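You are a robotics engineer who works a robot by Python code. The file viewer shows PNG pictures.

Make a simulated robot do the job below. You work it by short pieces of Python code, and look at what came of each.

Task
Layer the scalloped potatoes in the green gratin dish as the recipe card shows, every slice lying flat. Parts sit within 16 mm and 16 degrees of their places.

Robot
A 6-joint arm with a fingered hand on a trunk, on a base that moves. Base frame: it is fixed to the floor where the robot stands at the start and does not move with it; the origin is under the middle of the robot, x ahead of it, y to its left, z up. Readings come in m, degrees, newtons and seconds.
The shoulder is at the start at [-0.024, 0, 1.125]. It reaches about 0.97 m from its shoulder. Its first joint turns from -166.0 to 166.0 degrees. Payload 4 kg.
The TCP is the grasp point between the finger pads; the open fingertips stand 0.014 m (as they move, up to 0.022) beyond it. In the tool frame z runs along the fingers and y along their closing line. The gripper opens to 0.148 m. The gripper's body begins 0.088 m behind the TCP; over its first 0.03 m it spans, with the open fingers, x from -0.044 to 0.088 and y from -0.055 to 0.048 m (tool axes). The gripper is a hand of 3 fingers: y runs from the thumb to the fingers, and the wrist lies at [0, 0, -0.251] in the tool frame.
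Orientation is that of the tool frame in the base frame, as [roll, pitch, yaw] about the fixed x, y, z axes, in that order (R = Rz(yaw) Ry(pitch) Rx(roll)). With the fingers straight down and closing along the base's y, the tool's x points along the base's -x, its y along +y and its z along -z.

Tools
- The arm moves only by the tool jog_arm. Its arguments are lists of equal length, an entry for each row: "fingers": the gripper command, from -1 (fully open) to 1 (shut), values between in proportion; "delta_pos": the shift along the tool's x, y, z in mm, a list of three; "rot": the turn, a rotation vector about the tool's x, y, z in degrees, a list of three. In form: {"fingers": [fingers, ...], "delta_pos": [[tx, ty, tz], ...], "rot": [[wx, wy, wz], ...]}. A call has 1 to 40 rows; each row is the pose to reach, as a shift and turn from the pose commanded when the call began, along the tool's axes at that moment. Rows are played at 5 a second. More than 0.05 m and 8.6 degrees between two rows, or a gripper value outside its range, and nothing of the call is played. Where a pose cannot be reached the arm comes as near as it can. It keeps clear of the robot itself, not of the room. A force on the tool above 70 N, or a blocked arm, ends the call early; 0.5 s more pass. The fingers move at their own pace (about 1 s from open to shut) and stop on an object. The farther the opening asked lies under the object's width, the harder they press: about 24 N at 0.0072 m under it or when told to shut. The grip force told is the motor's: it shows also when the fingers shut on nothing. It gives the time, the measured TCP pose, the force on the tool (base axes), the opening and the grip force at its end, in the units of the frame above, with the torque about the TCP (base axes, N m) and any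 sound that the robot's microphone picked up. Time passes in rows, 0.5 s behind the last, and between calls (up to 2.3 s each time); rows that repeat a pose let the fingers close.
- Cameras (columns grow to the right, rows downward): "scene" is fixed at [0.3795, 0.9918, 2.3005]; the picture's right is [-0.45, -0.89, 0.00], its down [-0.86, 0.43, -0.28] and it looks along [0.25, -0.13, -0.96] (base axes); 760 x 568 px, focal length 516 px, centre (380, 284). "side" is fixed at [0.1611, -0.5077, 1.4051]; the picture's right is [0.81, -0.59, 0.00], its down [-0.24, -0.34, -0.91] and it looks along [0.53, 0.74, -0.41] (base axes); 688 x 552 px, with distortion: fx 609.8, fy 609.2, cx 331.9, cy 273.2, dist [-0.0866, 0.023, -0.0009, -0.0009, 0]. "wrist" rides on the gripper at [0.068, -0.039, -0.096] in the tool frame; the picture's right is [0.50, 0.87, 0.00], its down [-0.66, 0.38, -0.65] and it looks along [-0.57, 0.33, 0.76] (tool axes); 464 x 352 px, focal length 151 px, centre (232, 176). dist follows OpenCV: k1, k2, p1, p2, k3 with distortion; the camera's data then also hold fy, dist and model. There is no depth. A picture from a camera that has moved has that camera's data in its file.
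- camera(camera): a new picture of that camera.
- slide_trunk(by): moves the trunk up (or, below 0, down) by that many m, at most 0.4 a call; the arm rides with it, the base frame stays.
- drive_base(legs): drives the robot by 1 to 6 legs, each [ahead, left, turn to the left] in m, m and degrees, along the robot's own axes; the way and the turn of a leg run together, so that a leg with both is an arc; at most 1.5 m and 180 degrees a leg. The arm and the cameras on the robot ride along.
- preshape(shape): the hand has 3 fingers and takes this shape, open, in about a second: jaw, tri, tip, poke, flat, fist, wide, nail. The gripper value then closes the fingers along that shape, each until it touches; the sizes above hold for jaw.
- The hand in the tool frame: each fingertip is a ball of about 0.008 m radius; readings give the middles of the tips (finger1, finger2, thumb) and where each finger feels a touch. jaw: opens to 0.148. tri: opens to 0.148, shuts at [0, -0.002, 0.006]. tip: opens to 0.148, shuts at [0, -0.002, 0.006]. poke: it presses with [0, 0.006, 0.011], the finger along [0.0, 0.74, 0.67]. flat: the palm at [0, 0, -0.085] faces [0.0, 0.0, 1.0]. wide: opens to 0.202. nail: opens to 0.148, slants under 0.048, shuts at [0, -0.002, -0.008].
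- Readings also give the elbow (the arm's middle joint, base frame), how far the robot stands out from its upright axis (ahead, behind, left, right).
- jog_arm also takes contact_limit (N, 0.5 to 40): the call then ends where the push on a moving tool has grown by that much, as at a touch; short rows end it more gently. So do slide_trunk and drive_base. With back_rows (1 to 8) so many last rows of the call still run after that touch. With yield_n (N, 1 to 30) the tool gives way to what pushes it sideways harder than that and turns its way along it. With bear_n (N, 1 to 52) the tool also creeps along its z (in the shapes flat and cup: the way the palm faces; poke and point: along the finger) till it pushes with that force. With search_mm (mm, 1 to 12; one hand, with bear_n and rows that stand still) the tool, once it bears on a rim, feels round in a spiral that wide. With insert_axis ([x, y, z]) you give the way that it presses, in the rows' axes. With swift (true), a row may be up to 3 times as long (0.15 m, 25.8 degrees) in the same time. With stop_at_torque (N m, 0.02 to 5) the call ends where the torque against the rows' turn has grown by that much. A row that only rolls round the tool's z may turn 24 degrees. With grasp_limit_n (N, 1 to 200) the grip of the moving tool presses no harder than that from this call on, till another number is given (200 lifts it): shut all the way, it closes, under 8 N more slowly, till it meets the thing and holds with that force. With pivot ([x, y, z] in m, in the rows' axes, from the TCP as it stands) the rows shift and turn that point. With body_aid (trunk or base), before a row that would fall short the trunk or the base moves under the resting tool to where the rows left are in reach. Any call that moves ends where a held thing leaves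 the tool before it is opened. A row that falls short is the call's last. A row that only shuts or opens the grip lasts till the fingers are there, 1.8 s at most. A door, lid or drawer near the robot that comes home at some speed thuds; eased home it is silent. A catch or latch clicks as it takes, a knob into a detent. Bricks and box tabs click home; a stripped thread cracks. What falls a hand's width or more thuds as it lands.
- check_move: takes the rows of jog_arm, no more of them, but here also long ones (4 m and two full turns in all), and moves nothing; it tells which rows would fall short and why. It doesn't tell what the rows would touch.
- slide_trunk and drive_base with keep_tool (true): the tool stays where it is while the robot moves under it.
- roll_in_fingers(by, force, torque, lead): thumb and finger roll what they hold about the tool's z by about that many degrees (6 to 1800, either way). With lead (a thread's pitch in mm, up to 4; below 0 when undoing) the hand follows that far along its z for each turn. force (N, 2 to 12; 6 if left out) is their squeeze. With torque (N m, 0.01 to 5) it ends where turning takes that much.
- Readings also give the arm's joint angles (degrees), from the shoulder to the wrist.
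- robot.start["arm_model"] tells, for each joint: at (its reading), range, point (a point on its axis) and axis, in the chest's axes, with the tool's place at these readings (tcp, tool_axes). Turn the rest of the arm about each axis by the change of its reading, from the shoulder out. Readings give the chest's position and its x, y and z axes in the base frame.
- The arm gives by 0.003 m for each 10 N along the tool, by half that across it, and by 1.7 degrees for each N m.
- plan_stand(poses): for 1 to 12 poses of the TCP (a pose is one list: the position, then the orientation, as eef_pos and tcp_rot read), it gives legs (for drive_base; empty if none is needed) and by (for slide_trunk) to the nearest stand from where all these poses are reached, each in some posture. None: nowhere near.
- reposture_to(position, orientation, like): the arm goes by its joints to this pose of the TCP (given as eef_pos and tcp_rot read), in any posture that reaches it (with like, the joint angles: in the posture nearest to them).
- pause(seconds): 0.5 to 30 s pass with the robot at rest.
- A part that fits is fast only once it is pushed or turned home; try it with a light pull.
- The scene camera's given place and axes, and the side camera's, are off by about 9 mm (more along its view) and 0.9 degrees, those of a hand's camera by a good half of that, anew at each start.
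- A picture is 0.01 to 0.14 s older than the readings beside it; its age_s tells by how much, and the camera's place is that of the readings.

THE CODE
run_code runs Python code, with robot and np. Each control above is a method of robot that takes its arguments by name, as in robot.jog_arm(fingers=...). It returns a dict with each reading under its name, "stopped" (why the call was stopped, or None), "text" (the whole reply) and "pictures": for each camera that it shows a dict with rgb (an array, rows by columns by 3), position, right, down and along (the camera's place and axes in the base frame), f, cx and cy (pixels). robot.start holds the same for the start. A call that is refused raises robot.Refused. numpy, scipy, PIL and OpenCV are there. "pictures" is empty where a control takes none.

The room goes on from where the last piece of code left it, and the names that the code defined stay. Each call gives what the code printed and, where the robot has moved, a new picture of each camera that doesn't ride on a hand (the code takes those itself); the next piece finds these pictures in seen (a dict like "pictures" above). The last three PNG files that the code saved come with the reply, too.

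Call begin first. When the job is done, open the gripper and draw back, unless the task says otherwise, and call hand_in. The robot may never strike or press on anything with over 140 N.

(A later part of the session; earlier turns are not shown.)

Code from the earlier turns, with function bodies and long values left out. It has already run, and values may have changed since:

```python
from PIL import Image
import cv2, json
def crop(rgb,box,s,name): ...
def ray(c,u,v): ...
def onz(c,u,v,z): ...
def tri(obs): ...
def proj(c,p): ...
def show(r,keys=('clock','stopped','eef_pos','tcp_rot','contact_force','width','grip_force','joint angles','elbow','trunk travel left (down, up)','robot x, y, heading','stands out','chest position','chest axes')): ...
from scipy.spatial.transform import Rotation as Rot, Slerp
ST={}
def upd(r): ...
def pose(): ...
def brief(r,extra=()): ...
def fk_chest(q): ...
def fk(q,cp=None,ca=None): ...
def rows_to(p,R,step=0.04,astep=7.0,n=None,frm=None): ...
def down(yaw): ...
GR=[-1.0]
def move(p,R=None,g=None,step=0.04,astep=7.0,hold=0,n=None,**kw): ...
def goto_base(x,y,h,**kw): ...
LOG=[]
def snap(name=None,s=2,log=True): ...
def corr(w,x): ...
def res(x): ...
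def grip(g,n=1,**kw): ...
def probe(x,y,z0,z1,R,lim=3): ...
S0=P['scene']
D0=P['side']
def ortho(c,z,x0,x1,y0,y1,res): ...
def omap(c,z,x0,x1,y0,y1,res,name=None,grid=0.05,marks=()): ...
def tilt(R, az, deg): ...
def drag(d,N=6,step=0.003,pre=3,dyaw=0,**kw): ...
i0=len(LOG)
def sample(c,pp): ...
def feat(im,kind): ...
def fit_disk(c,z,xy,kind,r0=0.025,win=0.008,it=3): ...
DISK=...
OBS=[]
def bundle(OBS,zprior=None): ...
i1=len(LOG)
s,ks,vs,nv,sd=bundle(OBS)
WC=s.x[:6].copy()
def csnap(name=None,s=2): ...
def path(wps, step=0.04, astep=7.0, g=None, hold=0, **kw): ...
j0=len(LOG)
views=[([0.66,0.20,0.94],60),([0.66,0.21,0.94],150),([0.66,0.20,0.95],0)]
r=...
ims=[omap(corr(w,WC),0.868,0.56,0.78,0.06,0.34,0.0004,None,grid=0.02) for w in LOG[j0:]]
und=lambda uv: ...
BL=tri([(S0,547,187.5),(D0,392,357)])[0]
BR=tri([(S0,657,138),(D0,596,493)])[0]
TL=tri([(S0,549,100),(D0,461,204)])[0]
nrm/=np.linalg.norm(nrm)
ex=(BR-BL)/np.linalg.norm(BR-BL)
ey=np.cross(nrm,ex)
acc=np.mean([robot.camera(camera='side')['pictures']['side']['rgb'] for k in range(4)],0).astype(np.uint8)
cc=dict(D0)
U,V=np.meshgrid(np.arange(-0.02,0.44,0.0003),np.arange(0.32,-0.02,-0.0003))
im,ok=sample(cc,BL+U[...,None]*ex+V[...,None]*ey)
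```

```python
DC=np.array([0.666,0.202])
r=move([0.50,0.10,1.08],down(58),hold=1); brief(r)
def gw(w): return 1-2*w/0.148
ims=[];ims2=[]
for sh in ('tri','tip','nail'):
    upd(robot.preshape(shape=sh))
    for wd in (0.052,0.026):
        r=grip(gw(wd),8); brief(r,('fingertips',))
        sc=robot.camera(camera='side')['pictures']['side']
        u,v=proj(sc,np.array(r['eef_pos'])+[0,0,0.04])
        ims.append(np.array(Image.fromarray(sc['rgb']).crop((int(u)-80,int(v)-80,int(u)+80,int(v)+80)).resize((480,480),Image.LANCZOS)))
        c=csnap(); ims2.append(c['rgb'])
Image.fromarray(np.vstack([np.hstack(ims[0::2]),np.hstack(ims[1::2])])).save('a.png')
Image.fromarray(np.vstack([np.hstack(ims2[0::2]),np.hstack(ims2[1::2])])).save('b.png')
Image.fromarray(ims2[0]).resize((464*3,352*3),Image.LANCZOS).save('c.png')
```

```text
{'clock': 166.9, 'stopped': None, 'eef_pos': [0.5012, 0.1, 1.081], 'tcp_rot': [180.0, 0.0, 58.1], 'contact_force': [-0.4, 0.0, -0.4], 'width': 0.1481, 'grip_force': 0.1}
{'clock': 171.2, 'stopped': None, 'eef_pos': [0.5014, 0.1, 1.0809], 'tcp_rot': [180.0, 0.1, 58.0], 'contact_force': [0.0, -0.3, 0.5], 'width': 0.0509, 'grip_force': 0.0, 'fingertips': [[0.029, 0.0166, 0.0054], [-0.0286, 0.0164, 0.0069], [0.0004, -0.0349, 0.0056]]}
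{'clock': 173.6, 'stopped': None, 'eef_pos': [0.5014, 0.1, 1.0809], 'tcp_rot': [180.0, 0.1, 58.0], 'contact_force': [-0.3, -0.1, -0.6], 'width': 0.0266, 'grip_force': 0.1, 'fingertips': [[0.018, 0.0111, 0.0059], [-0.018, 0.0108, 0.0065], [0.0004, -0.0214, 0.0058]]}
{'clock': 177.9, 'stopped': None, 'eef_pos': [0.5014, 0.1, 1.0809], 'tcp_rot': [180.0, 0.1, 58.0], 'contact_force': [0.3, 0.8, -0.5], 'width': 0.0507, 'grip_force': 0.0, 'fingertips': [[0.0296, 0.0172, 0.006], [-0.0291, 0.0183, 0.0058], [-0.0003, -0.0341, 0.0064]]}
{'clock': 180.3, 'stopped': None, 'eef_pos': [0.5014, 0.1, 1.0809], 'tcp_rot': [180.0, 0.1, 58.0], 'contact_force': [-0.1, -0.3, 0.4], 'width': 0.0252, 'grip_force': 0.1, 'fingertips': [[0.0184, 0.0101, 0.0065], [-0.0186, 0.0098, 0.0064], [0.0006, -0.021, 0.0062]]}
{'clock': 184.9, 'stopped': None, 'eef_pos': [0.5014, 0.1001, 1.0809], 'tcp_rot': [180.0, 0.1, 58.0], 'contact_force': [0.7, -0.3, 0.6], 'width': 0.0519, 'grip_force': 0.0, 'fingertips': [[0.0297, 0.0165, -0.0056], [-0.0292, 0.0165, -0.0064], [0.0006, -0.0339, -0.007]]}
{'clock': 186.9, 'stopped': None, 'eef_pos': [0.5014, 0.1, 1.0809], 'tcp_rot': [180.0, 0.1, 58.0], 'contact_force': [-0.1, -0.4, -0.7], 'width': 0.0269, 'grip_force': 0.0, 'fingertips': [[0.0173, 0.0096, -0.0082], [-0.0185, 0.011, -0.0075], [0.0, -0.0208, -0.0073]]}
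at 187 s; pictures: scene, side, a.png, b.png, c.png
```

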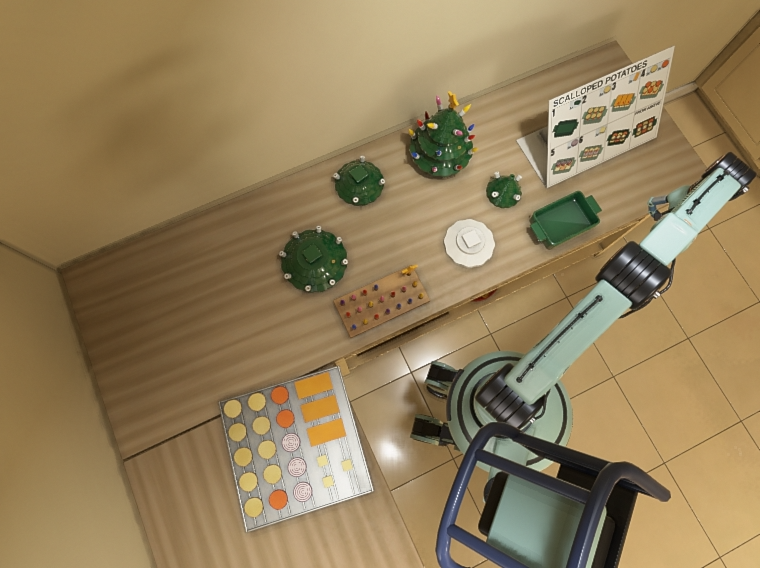

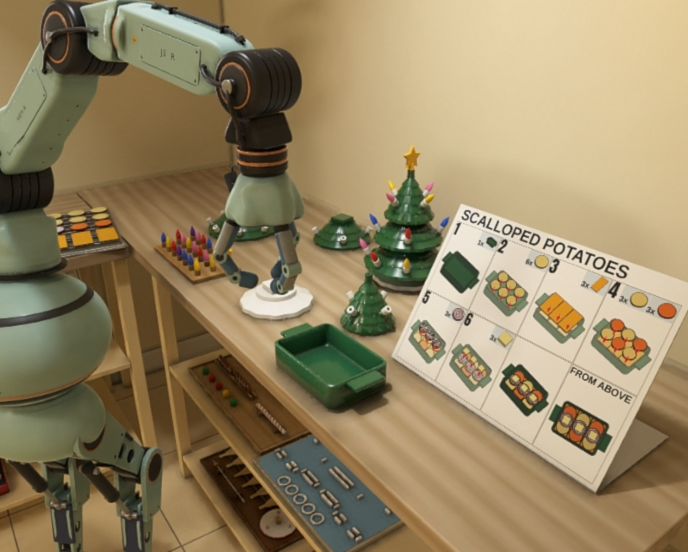

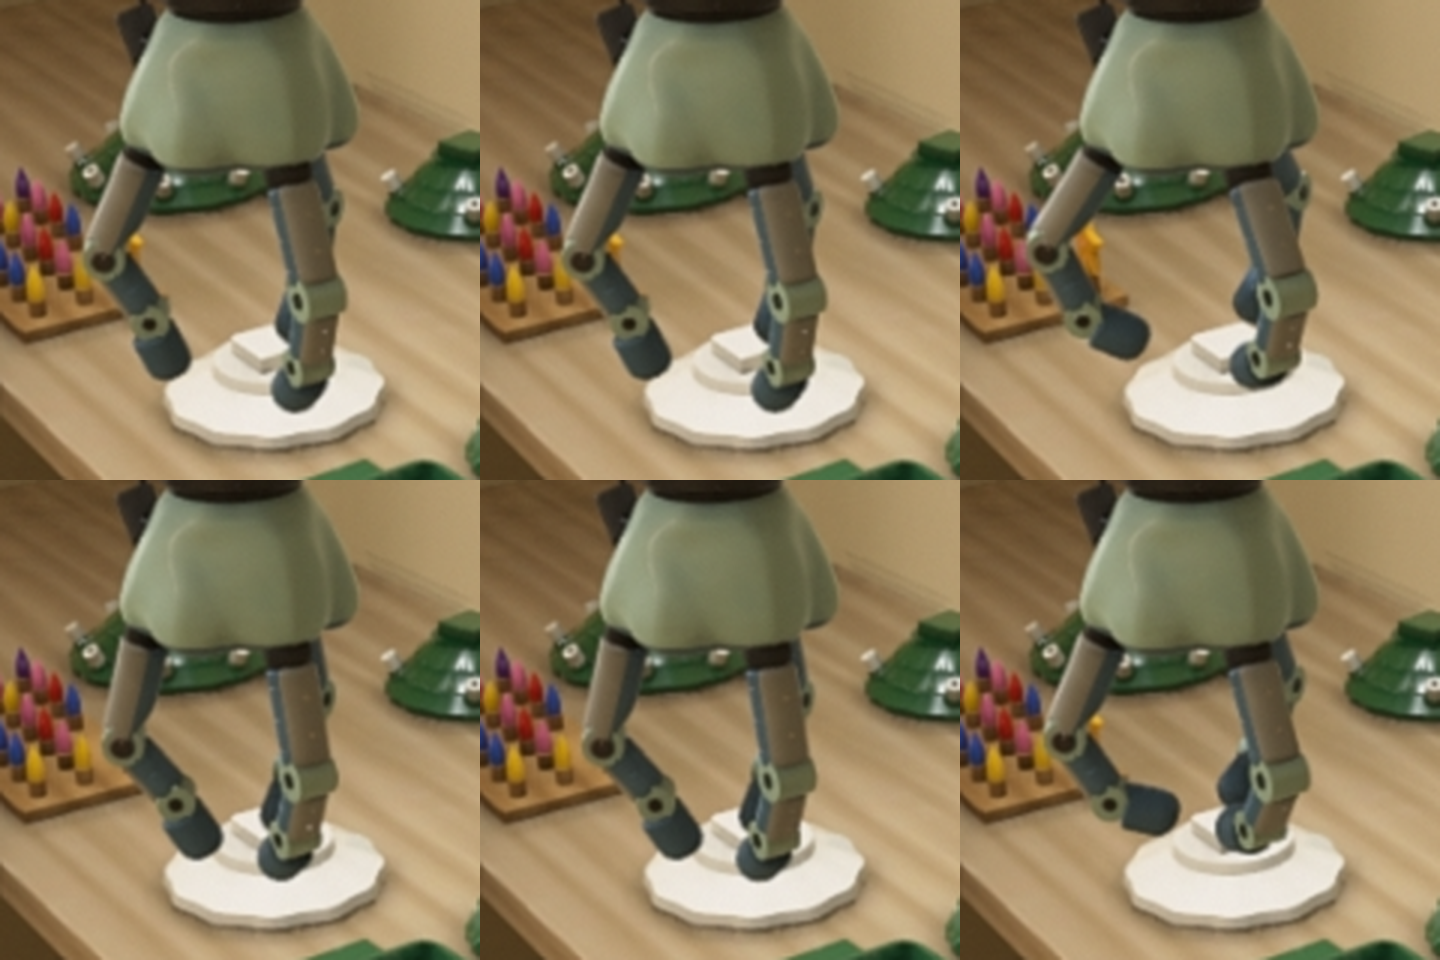

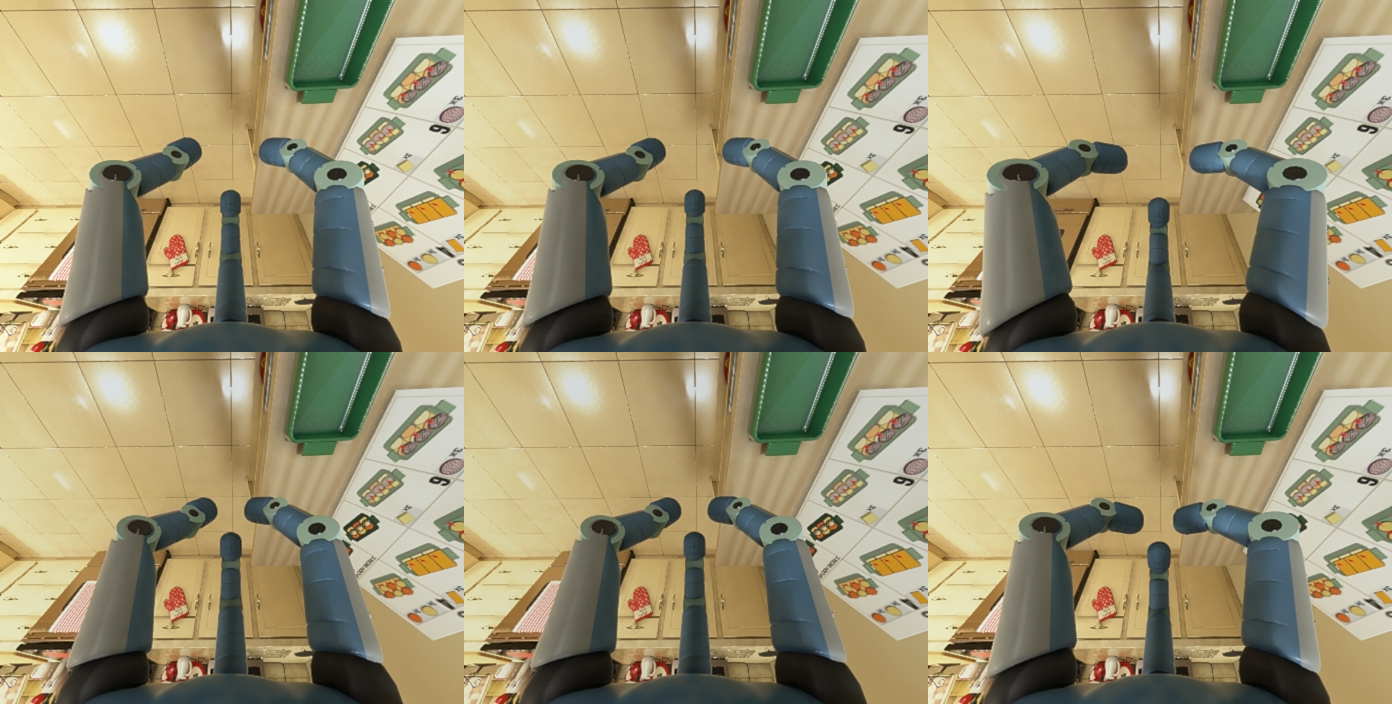

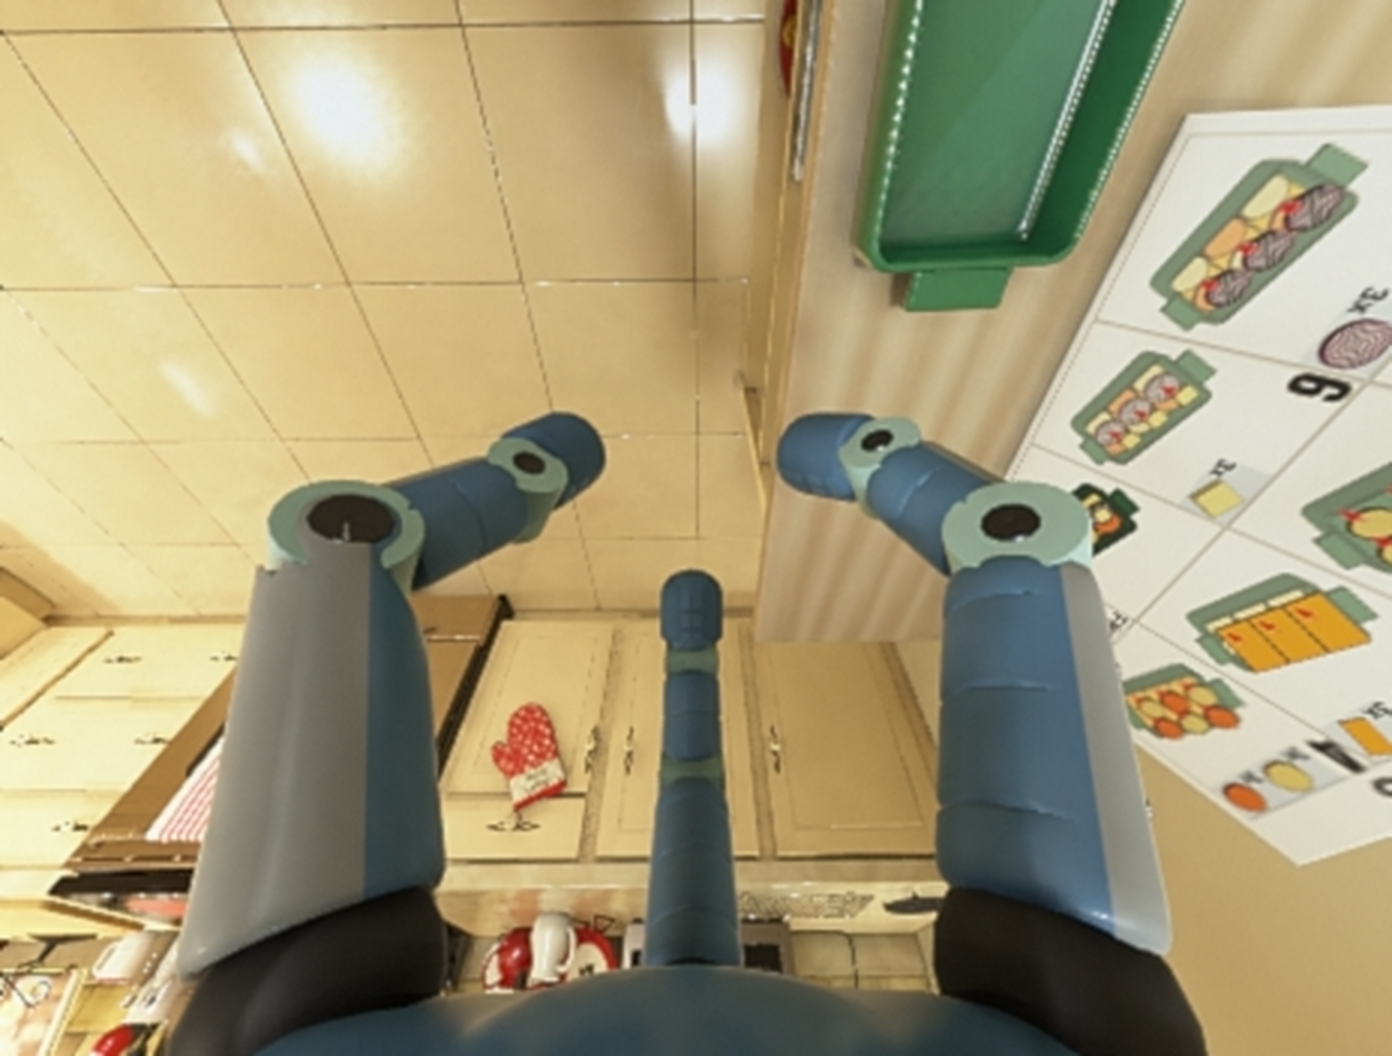

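```python
# hand camera in the tool frame
def toolcam():
    pos=[];Rs=[]
    for w in LOG:
        R=Rot.from_euler('xyz',w['rot'],degrees=True)
        pos.append(R.inv().apply(w['position']-w['tcp'])); Rs.append(R.inv().as_matrix()@np.stack([w['right'],w['down'],w['along']],1))
    Rm=Rot.from_matrix(Rs).mean().as_matrix()
    return corr(dict(position=np.mean(pos,0),right=Rm[:,0],down=Rm[:,1],along=Rm[:,2],f=150.7,cx=232.,cy=176.,rgb=LOG[0]['rgb']),WC)
TC=toolcam(); print(TC['position'],TC['along'])
def knuckle(uv,az,off):
    e=np.array([np.cos(np.radians(az)),np.sin(np.radians(az)),0]); n=np.array([-e[1],e[0],0]); 
    o,d=ray(TC,uv[0]/3,uv[1]/3); n=n*np.sign(n@o)
    p=o+d*(off-n@o)/(n@d); return np.round([p@e*1000,(0.006-p[2])*1000],1)
for nm,a,b,c_,d_ in (('52',(351,518),(529,463),(1011,523),(876,440)),('26',(139*3,(527-352)*3),(197*3,(513-352)*3),(317*3,(528-352)*3),(276*3,(505-352)*3)),('0',(499,545),(637,506),(860,552),(757,487)),('148',(277,517),(322,380),(1108,520),(1054,380))):
    for off in (0.008,0.009):
        print(nm,off,'thumb PIP',knuckle(a,-90,off),'DIP',knuckle(b,-90,off-0.001),'f1 PIP',knuckle(c_,30,off),'DIP',knuckle(d_,30,off-0.001))
upd(robot.preshape(shape='tri'))
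r=grip(1,10);brief(r,('fingertips',))
sc=robot.camera(camera='side')['pictures']['side'];u,v=proj(sc,np.array(r['eef_pos'])+[0,0,0.04])
a=np.array(Image.fromarray(sc['rgb']).crop((int(u)-80,int(v)-80,int(u)+80,int(v)+80)).resize((640,640),Image.LANCZOS))
r=upd(robot.preshape(shape='poke'));GR[0]=-1;r=upd(robot.pause(seconds=1.0));brief(r,('fingertips',))
sc=robot.camera(camera='side')['pictures']['side']
b=np.array(Image.fromarray(sc['rgb']).crop((int(u)-80,int(v)-80,int(u)+80,int(v)+80)).resize((640,640),Image.LANCZOS))
Image.fromarray(np.hstack([a,b])).save('a.png'); csnap('b.png',2);
```

```text
[ 0.0671 -0.0388 -0.0924] [-0.5587  0.3302  0.7608]
52 0.008 thumb PIP [60.3 48.7] DIP [42.8 19.2] f1 PIP [57.6 48.5] DIP [48.2 14.7]
52 0.009 thumb PIP [60.  49.6] DIP [42.8 20.5] f1 PIP [57.3 49.4] DIP [48.1 16.1]
26 0.008 thumb PIP [52.9 45.8] DIP [29.8 16.9] f1 PIP [50.6 45.5] DIP [38.  13.9]
26 0.009 thumb PIP [52.6 46.7] DIP [29.9 18.3] f1 PIP [50.4 46.4] DIP [38.  15.3]
0 0.008 thumb PIP [41.2 44. ] DIP [18.6 17.9] f1 PIP [36.8 43.6] DIP [21.1 12.5]
0 0.009 thumb PIP [41.1 44.9] DIP [19.  19.3] f1 PIP [36.8 44.5] DIP [21.4 13.9]
148 0.008 thumb PIP [66.9 52.5] DIP [79.1 20.9] f1 PIP [66.7 53.4] DIP [78.5 20.2]
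148 0.009 thumb PIP [66.5 53.3] DIP [78.5 22.2] f1 PIP [66.3 54.2] DIP [77.9 21.5]
{'clock': 194.9, 'stopped': None, 'eef_pos': [0.5014, 0.1, 1.0809], 'tcp_rot': [180.0, 0.1, 58.0], 'contact_force': [0.1, -0.4, 0.6], 'width': 0.0001, 'grip_force': 24.2, 'fingertips': [[0.0044, 0.0031, 0.0054], [-0.0051, 0.0026, 0.006], [0.0, -0.0064, 0.0056]]}
{'clock': 197.5, 'stopped': None, 'eef_pos': [0.5014, 0.1, 1.0809], 'tcp_rot': [180.0, 0.1, 58.0], 'contact_force': [-0.6, -0.2, 0.3], 'width': 0.0001, 'grip_force': 0.0, 'fingertips': [[0.0164, 0.0085, -0.0327], [-0.0164, 0.0088, -0.0315], [-0.0002, -0.0003, 0.0059]]}
at 198 s; pictures: scene, side, a.png, b.png
```

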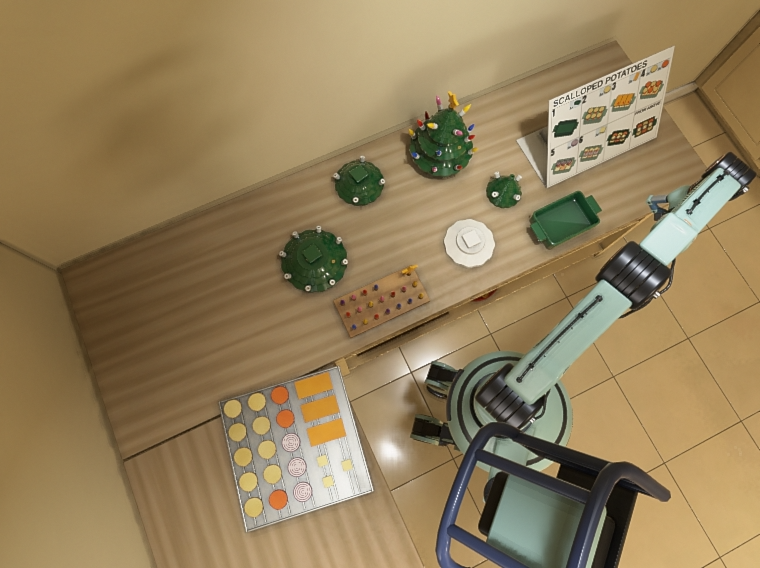

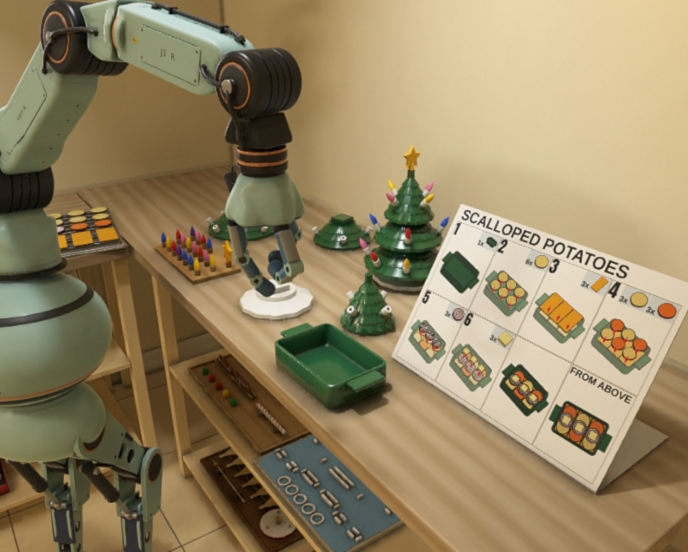

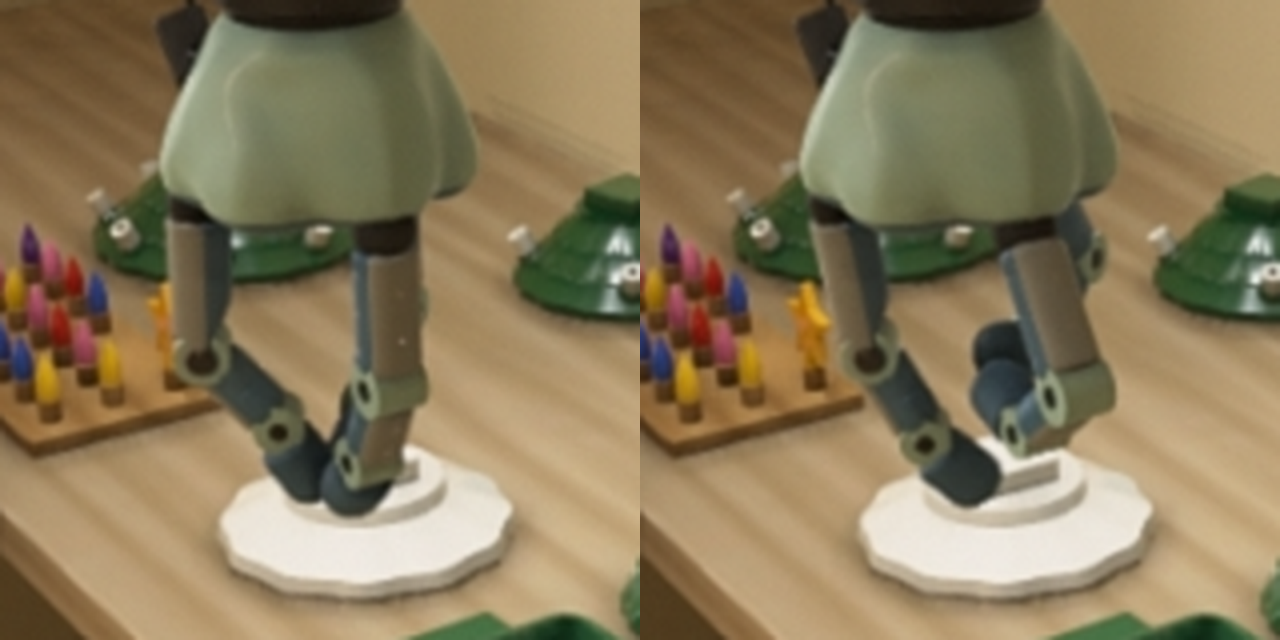

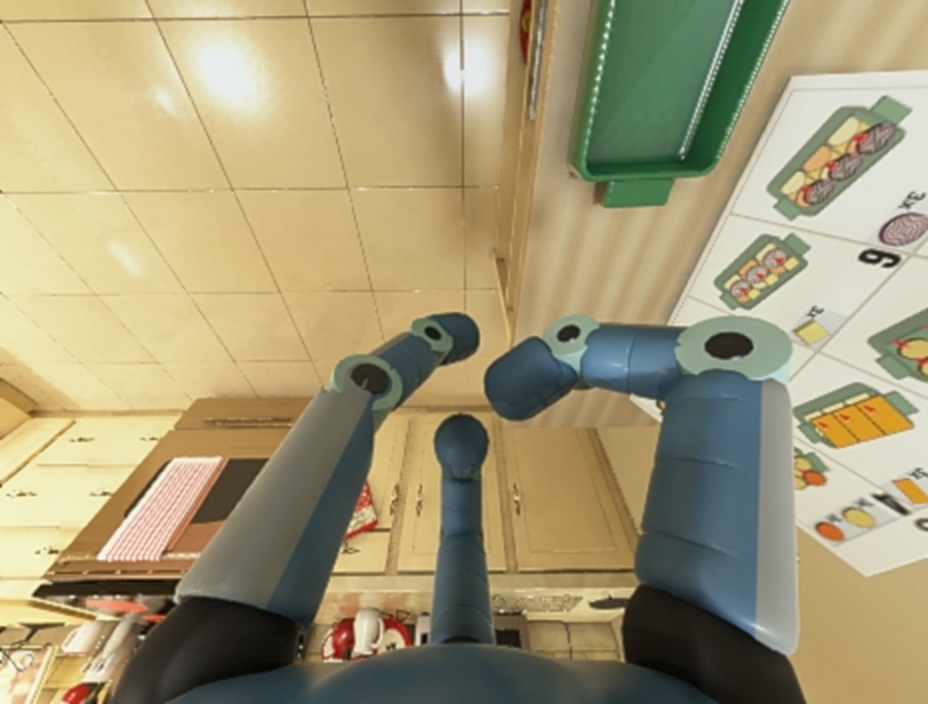

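```python
EST=[None]
def upd(r):
    for k,v in r.items():
        if k!='pictures': ST[k]=v
    if 'eef_pos' in r: EST[0]=None
    return r
def mpose(): return np.array(ST['eef_pos'],float),Rot.from_euler('xyz',ST['tcp_rot'],degrees=True)
def pose(): return EST[0] if EST[0] is not None else mpose()
def go(wps,step=0.04,astep=7.0,g=None,hold=1,**kw):
    if isinstance(wps,tuple): wps=[wps]
    p0,R0=pose(); r=path(wps,step,astep,g,hold,**kw)
    p,R=wps[-1]; p=np.asarray(p,float); pm,Rm=mpose()
    if not r['stopped'] and 'bear_n' not in kw and np.linalg.norm(p-pm)<0.004:
        K=0.35 if (np.linalg.norm(p-p0)<0.13 and (R0.inv()*R).magnitude()<0.6) else 0.8
        EST[0]=(p+K*(pm-p),R*Rot.from_rotvec(K*(R.inv()*Rm).as_rotvec()))
    elif not r['stopped'] and 'bear_n' not in kw: print('off target by',(pm-p)*1000)
    return r
def grip(g,n=1,**kw):
    GR[0]=g; e=EST[0]
    r=upd(robot.jog_arm(fingers=[g]*n,delta_pos=[[0,0,0]]*n,rot=[[0,0,0]]*n,**kw))
    if r['stopped']: print('STOPPED:',r['stopped'])
    elif 'bear_n' not in kw: EST[0]=e
    return r
def csnap(name=None,s=2):
    w=snap(name,s); return corr(w,WC)
RHO=[5,21,34,44,82]
TH=np.array([[18.6,18,41,44],[30,17.5,53,46],[43,19.5,60,49],[52,20,64,51],[79,21,67,53]])
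FI=np.array([[21,13,37,44],[38,14.5,50.5,46],[48,15,57.5,49],[56,16,61.5,50.5],[78,21,66.5,54]])
def hand_pts(rho):
    out=[]
    for az,T in ((30,FI),(150,FI),(-90,TH)):
        v=[np.interp(rho,RHO,T[:,i]) for i in range(4)]
        ch=np.array([[rho,0,8],[v[0],v[1],9],[v[2],v[3],9.5],[40,95,10]])
        for a,b in zip(ch[:-1],ch[1:]):
            for t in np.linspace(0,1,10):
                r_,h,rad=a+(b-a)*t
                out.append([r_*np.cos(np.radians(az)),r_*np.sin(np.radians(az)),6-h,rad])
    return np.array(out)/1000
ZRIM=0.869; DYAW=0.0
def clear(p,R,rho):
    H=hand_pts(rho); W=np.asarray(p)+R.apply(H[:,:3])
    q=np.abs(W[:,:2]-DC)-np.array([0.055,0.082])+0.007
    sd=np.linalg.norm(np.maximum(q,0),axis=1)+np.minimum(q.max(1),0)-0.007   # <0 inside
    dh=np.maximum(np.maximum(-sd,sd-0.005),0); dz=np.maximum(W[:,2]-ZRIM,0)
    return float((np.hypot(dh,dz)-H[:,3]).min()*1000)
def D3(x,y,z): return np.array([DC[0]+x/1000,DC[1]+y/1000,z])
for x in (12,14,16,18):
    print(x,[round(clear(D3(x,y,0.842),down(90),36),1) for y in (0,15,20,24)],[round(clear(D3(-x,y,0.842),down(30),36),1) for y in (0,15,20,24,-20)])
upd(robot.preshape(shape='tri')); GR[0]=gw(0.062)
def transit_to_tray(p,yaw):
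    # yaw given unwrapped: about 200 at the tray, about 60 at the dish
    p0,R0=pose(); y0=R0.as_euler('xyz',degrees=True)[2]; y0=(y0+100)%360-100
    wp=[(np.array([p0[0],p0[1],max(p0[2],0.97)]),R0)] if p0[2]<0.96 else []
    via=[[0.67,0.50,0.99],[0.68,0.80,0.99],[0.60,1.05,0.97]]
    for v,f in zip(via,(0.25,0.55,0.8)): wp.append((np.array(v),down(y0+(yaw-y0)*f)))
    wp.append((np.array([p[0],p[1],max(p[2],0.93)]),down(yaw)))
    if p[2]<0.93: wp.append((np.array(p),down(yaw)))
    return go(wp,step=0.045,astep=7.5,hold=2)
x,y,_=DISK['A1']
r=transit_to_tray([x,y,0.875],199.7); brief(r,('joint angles','fingertips'))
c=csnap('a.png',3)
print(fit_disk(c,0.840,(x,y),'p'),x,y)
```

```text
12 [3.9, 3.9, 3.9, 1.6] [3.3, 3.3, 3.3, 2.5, 3.3]
14 [4.6, 4.6, 4.6, 1.6] [4.6, 4.6, 4.6, 2.5, 4.6]
16 [2.6, 2.6, 2.6, 1.6] [2.6, 2.6, 2.6, 2.5, 2.6]
18 [0.6, 0.6, 0.6, 0.6] [0.6, 0.6, 0.6, 0.6, 0.6]
{'clock': 206.0, 'stopped': None, 'eef_pos': [0.34, 1.367, 0.8757], 'tcp_rot': [179.9, 0.1, -160.3], 'contact_force': [-0.4, 0.4, -0.4], 'width': 0.0622, 'grip_force': 0.0, 'joint angles': [-41.0, 57.5, 0.0, 54.8, -5.8, 61.9, -20.4], 'fingertips': [[0.0348, 0.0186, 0.0056], [-0.0337, 0.0203, 0.0058], [0.0005, -0.0379, 0.0066]]}
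(array([0.3426, 1.3678]), np.float64(0.02443611442781684), 69) 0.34241106225011436 1.3674187392516834
at 206 s; pictures: scene, side, a.png
```

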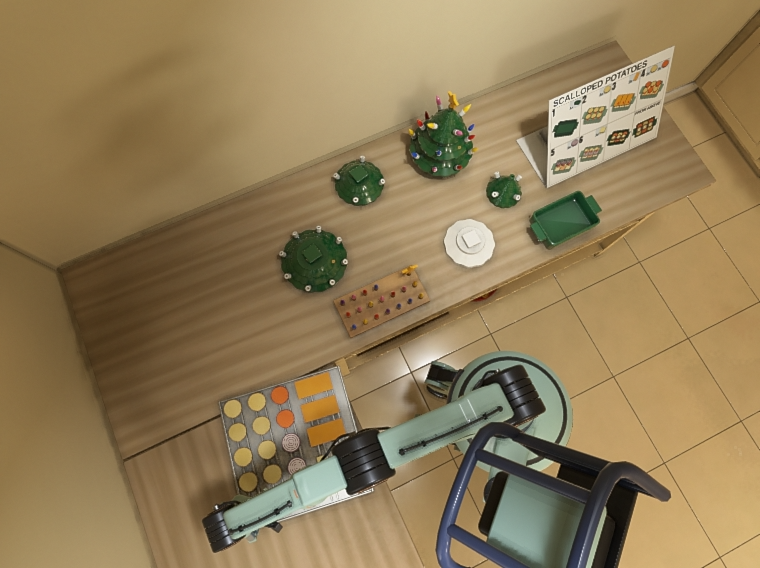

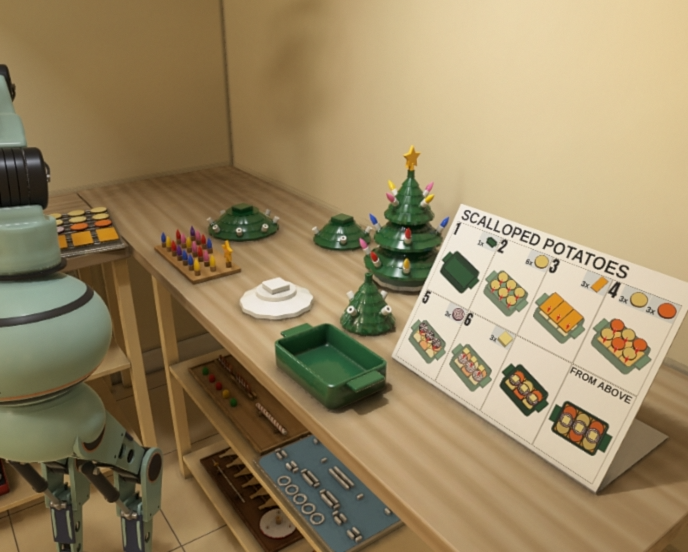

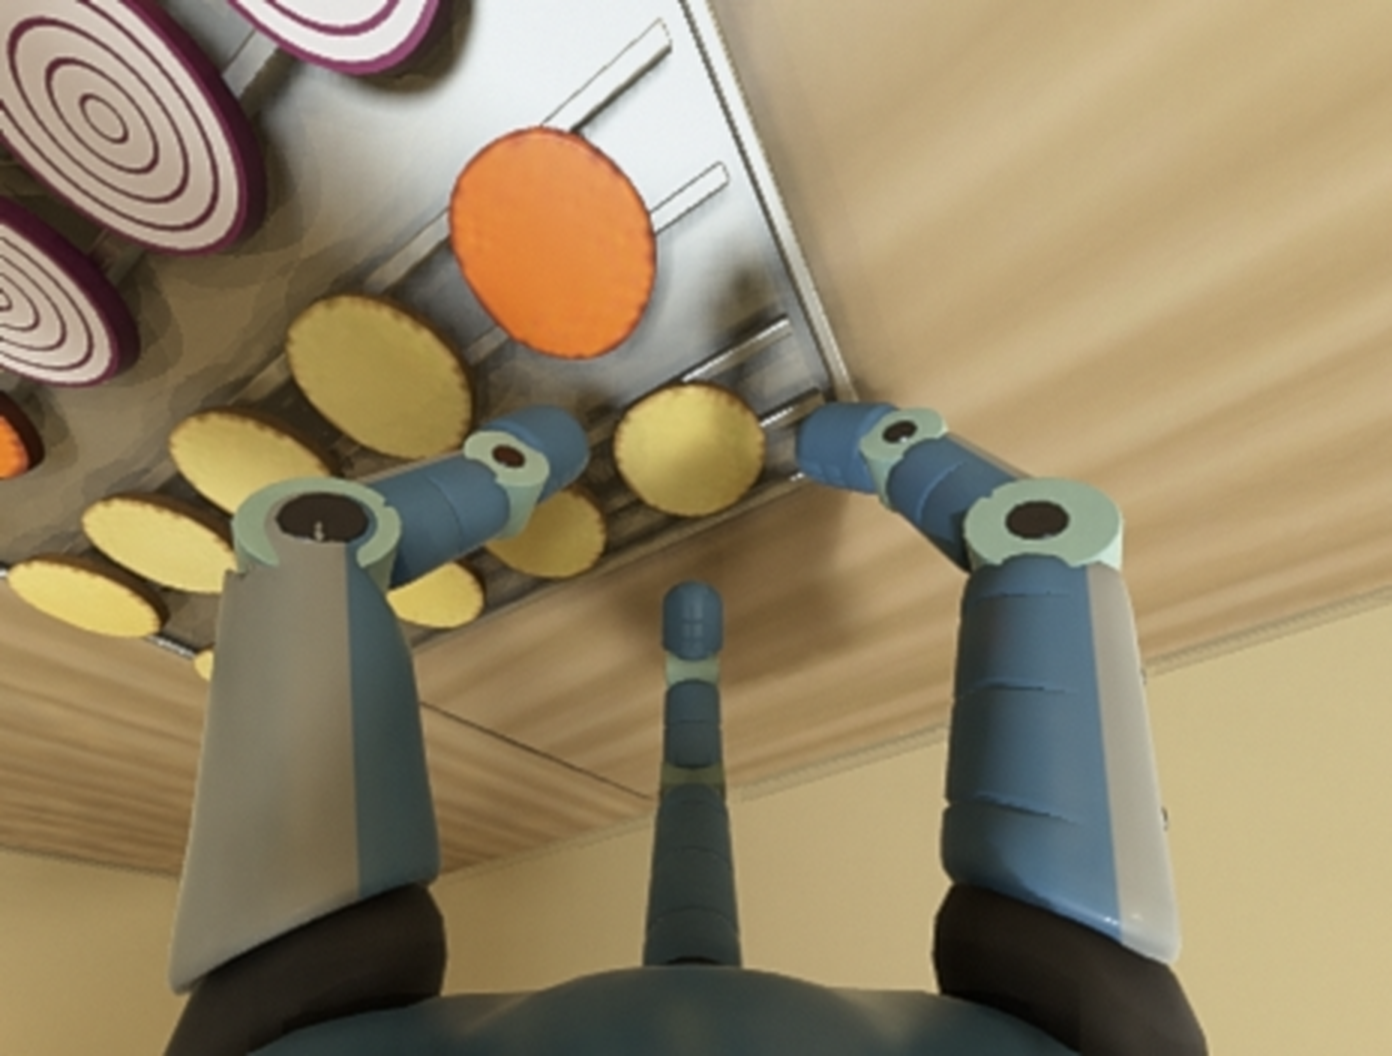

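```python
R=down(199.7)
go(([x,y,0.856],R),step=0.01)
r=go(([x,y,0.8435],R),step=0.003,contact_limit=3); brief(r,('fingertips',)); print(pose()[0])
c=csnap('a.png',3)
```

```text
STOPPED: stopped in row 5: the force on the tool changed by as much as was asked; the commanded pose now lies on the row's line, as far along as the tool got
{'clock': 208.2, 'stopped': "stopped in row 5: the force on the tool changed by as much as was asked; the commanded pose now lies on the row's line, as far along as the tool got", 'eef_pos': [0.3416, 1.3675, 0.8482], 'tcp_rot': [179.8, 0.1, -160.3], 'contact_force': [0.4, 0.7, 0.6], 'width': 0.062, 'grip_force': 0.0, 'fingertips': [[0.0348, 0.0186, 0.0056], [-0.0337, 0.0203, 0.0058], [0.0005, -0.0379, 0.0066]]}
[0.3416 1.3675 0.8482]
at 208 s; pictures: scene, side, a.png
```

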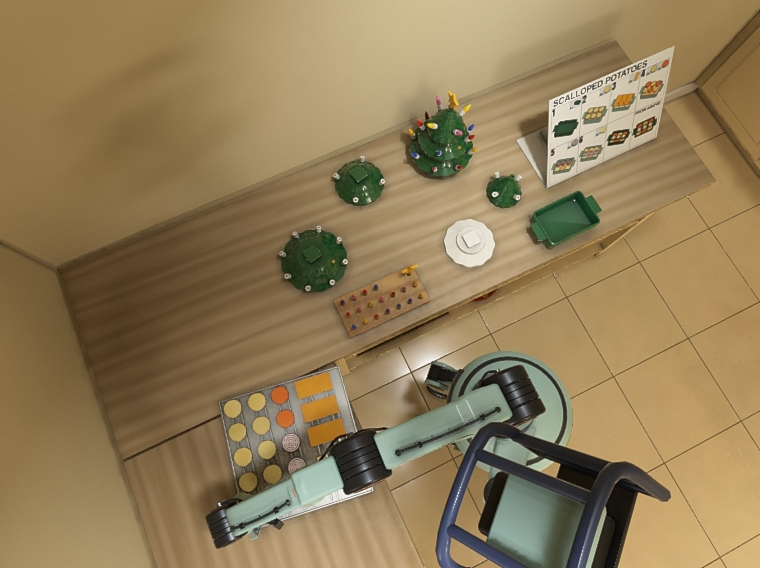

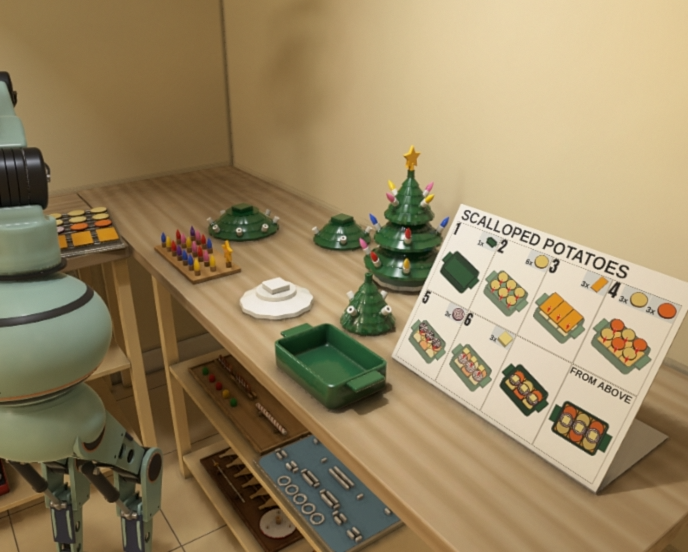

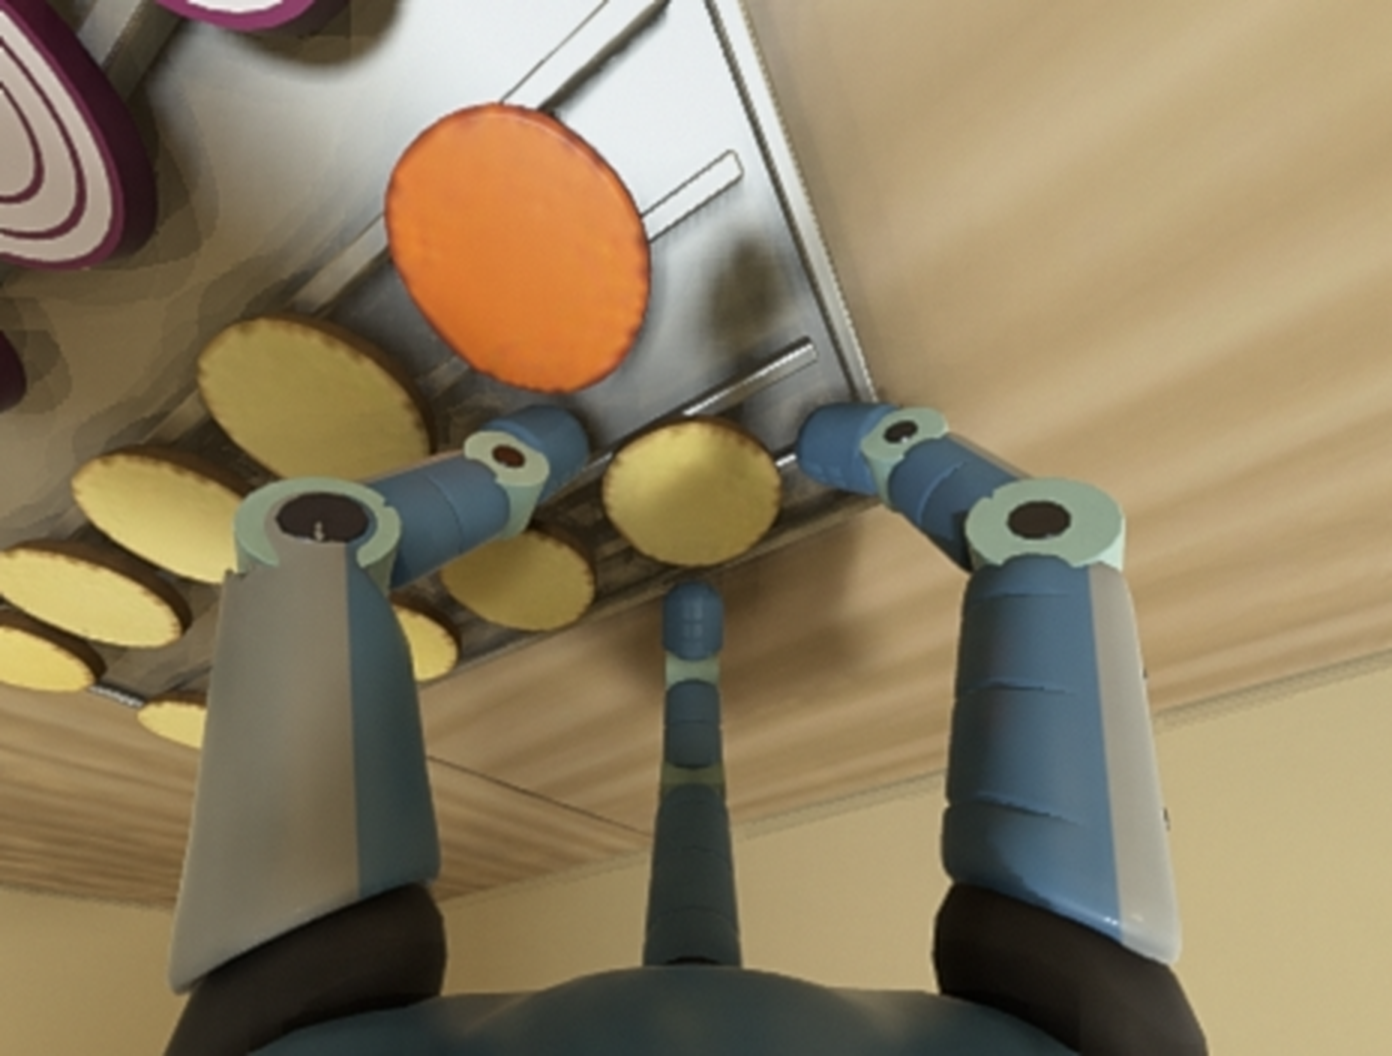

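```python
TA=np.radians(-10.3); TU=np.array([np.cos(TA),np.sin(TA),0]); TV=np.array([-np.sin(TA),np.cos(TA),0])
def tmap(c,z,org,u0,u1,v0,v1,res=0.0002,grid=0.01,marks=(),TU=TU,TV=TV):
    us=u0+(np.arange(int(round((u1-u0)/res)))+0.5)*res; vs=v1-(np.arange(int(round((v1-v0)/res)))+0.5)*res
    U,V=np.meshgrid(us,vs); o=np.array([org[0],org[1],z])
    im,ok=sample(c,o+U[...,None]*TU+V[...,None]*TV); im=np.clip(im*ok[...,None],0,255).astype(np.uint8); ov=im.copy()
    for a in np.arange(np.ceil(u0/grid)*grid,u1,grid):
        k=int((a-u0)/res); cv2.line(ov,(k,0),(k,im.shape[0]),(255,255,255),1)
    for a in np.arange(np.ceil(v0/grid)*grid,v1,grid):
        k=int((v1-a)/res); cv2.line(ov,(0,k),(im.shape[1],k),(255,255,255),1)
    im=cv2.addWeighted(im,0.75,ov,0.25,0)
    for a in np.arange(np.ceil(u0/grid)*grid,u1,grid): cv2.putText(im,'%d'%round(a*1000),(int((a-u0)/res)+1,12),0,0.4,(0,255,255),1)
    for a in np.arange(np.ceil(v0/grid)*grid,v1,grid): cv2.putText(im,'%d'%round(a*1000),(1,int((v1-a)/res)-2),0,0.4,(0,255,255),1)
    for m in marks:
        d=np.array([m[0],m[1],z])-o
        cv2.circle(im,(int((d@TU-u0)/res*8),int((v1-d@TV)/res*8)),int(m[2]/res*8),(255,0,255),1,cv2.LINE_AA,3)
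    return im
p,Rm=pose(); tips=[np.r_[(p+Rm.apply(t))[:2],0.008] for t in ST['fingertips']]
ims=[tmap(corr(w,WC),0.833,(x,y),-0.07,0.06,-0.05,0.05,0.0003,marks=tips) for w in (LOG[-1],LOG[-2],LOG[17],LOG[18],LOG[20],LOG[21])]
Image.fromarray(np.vstack([np.hstack(ims[:3]),np.hstack(ims[3:])])).save('a.png')
ims=[tmap(corr(w,WC),0.833,DISK['O2'],-0.13,0.24,-0.19,0.04,0.0004,grid=0.02) for w in (LOG[18],LOG[20])]
Image.fromarray(np.vstack(ims)).save('b.png')
```

```text
at 208 s; pictures: a.png, b.png
```

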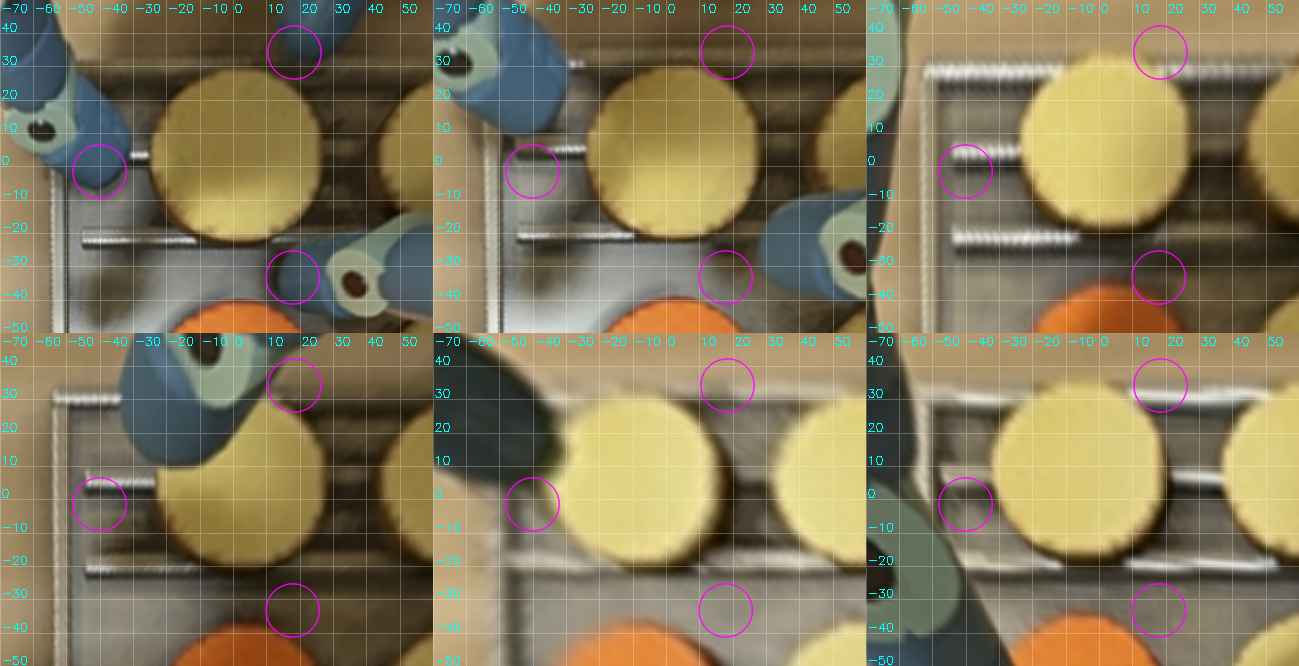

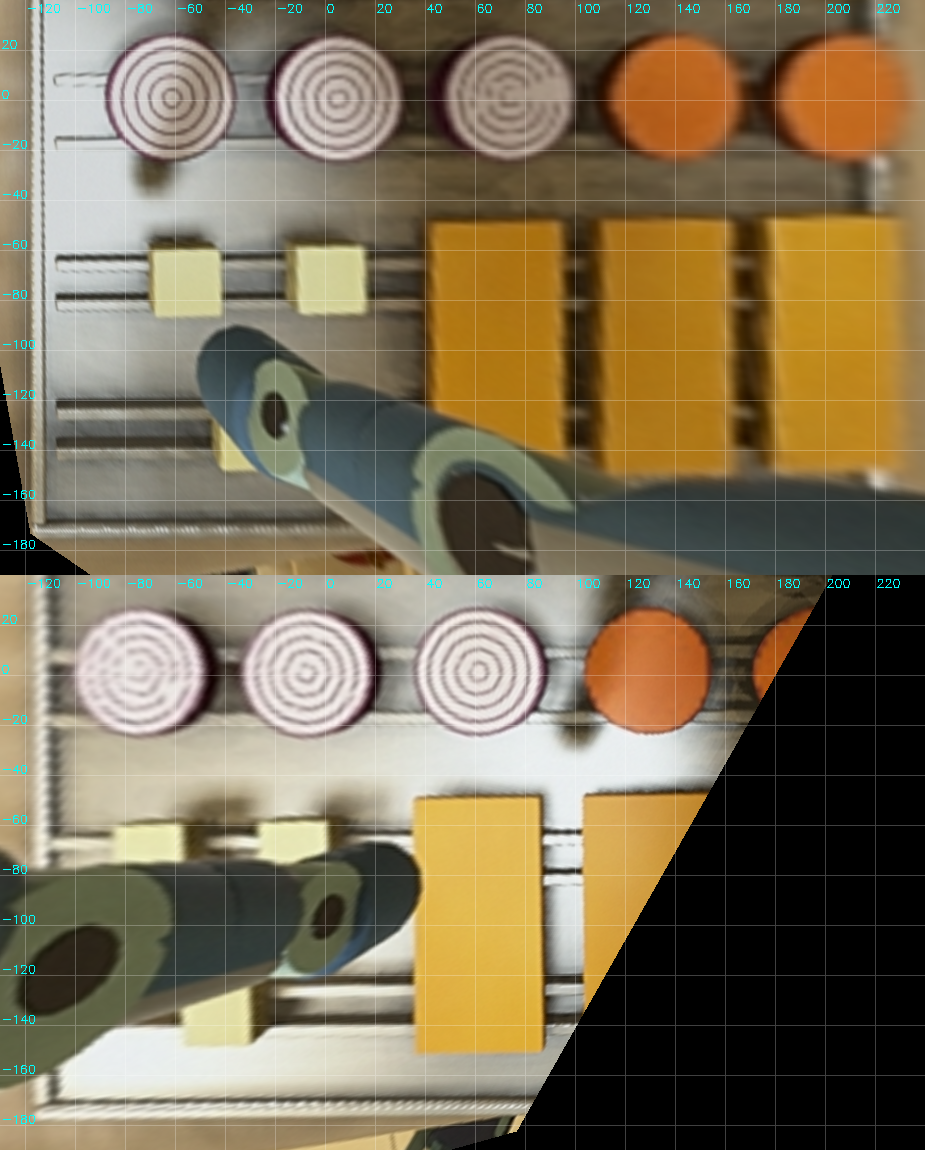

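```python
go(([x,y,0.88],R),step=0.01)
def over(k,yaw,du=0,dv=0,z=0.872):
    x,y,kind=DISK[k]; return np.array([x,y,z])+TU*du+TV*dv
def descend(k,yaw,du=0,dv=0,zg=0.8435,name='a.png'):
    R=down(yaw); x,y,kind=DISK[k]
    c=csnap(); f=fit_disk(c,0.840,(x,y),kind,0.024 if kind=='o' else 0.025)
    print('fit',f,'prior',np.round([x,y],4))
    if f and f[2]>40:
        d=f[0]-[x,y]; K=0.4 if np.linalg.norm(d)<0.002 else 1.0
        DISK[k]=(x+K*d[0],y+K*d[1],kind)
    go((over(k,yaw,du,dv,0.855),R),step=0.01)
    r=go((over(k,yaw,du,dv,zg),R),step=0.003,contact_limit=3); brief(r); print('est',pose()[0])
    return r
yaw=136.7
go([([0.45,1.32,0.90],down(170)),(over('B5',yaw,0,-0.003),down(yaw))],hold=2)
r=descend('B5',yaw,0,-0.003)
c=csnap('a.png',3)
```

```text
fit (array([0.5882, 1.2548]), np.float64(0.024464406287610124), 69) prior [0.5868 1.2547]
{'clock': 214.1, 'stopped': None, 'eef_pos': [0.587, 1.2516, 0.8453], 'tcp_rot': [-180.0, -0.1, 136.5], 'contact_force': [0.5, 0.4, 0.4], 'width': 0.062, 'grip_force': 0.1}
est [0.5869 1.2517 0.8441]
at 214 s; pictures: scene, side, a.png
```

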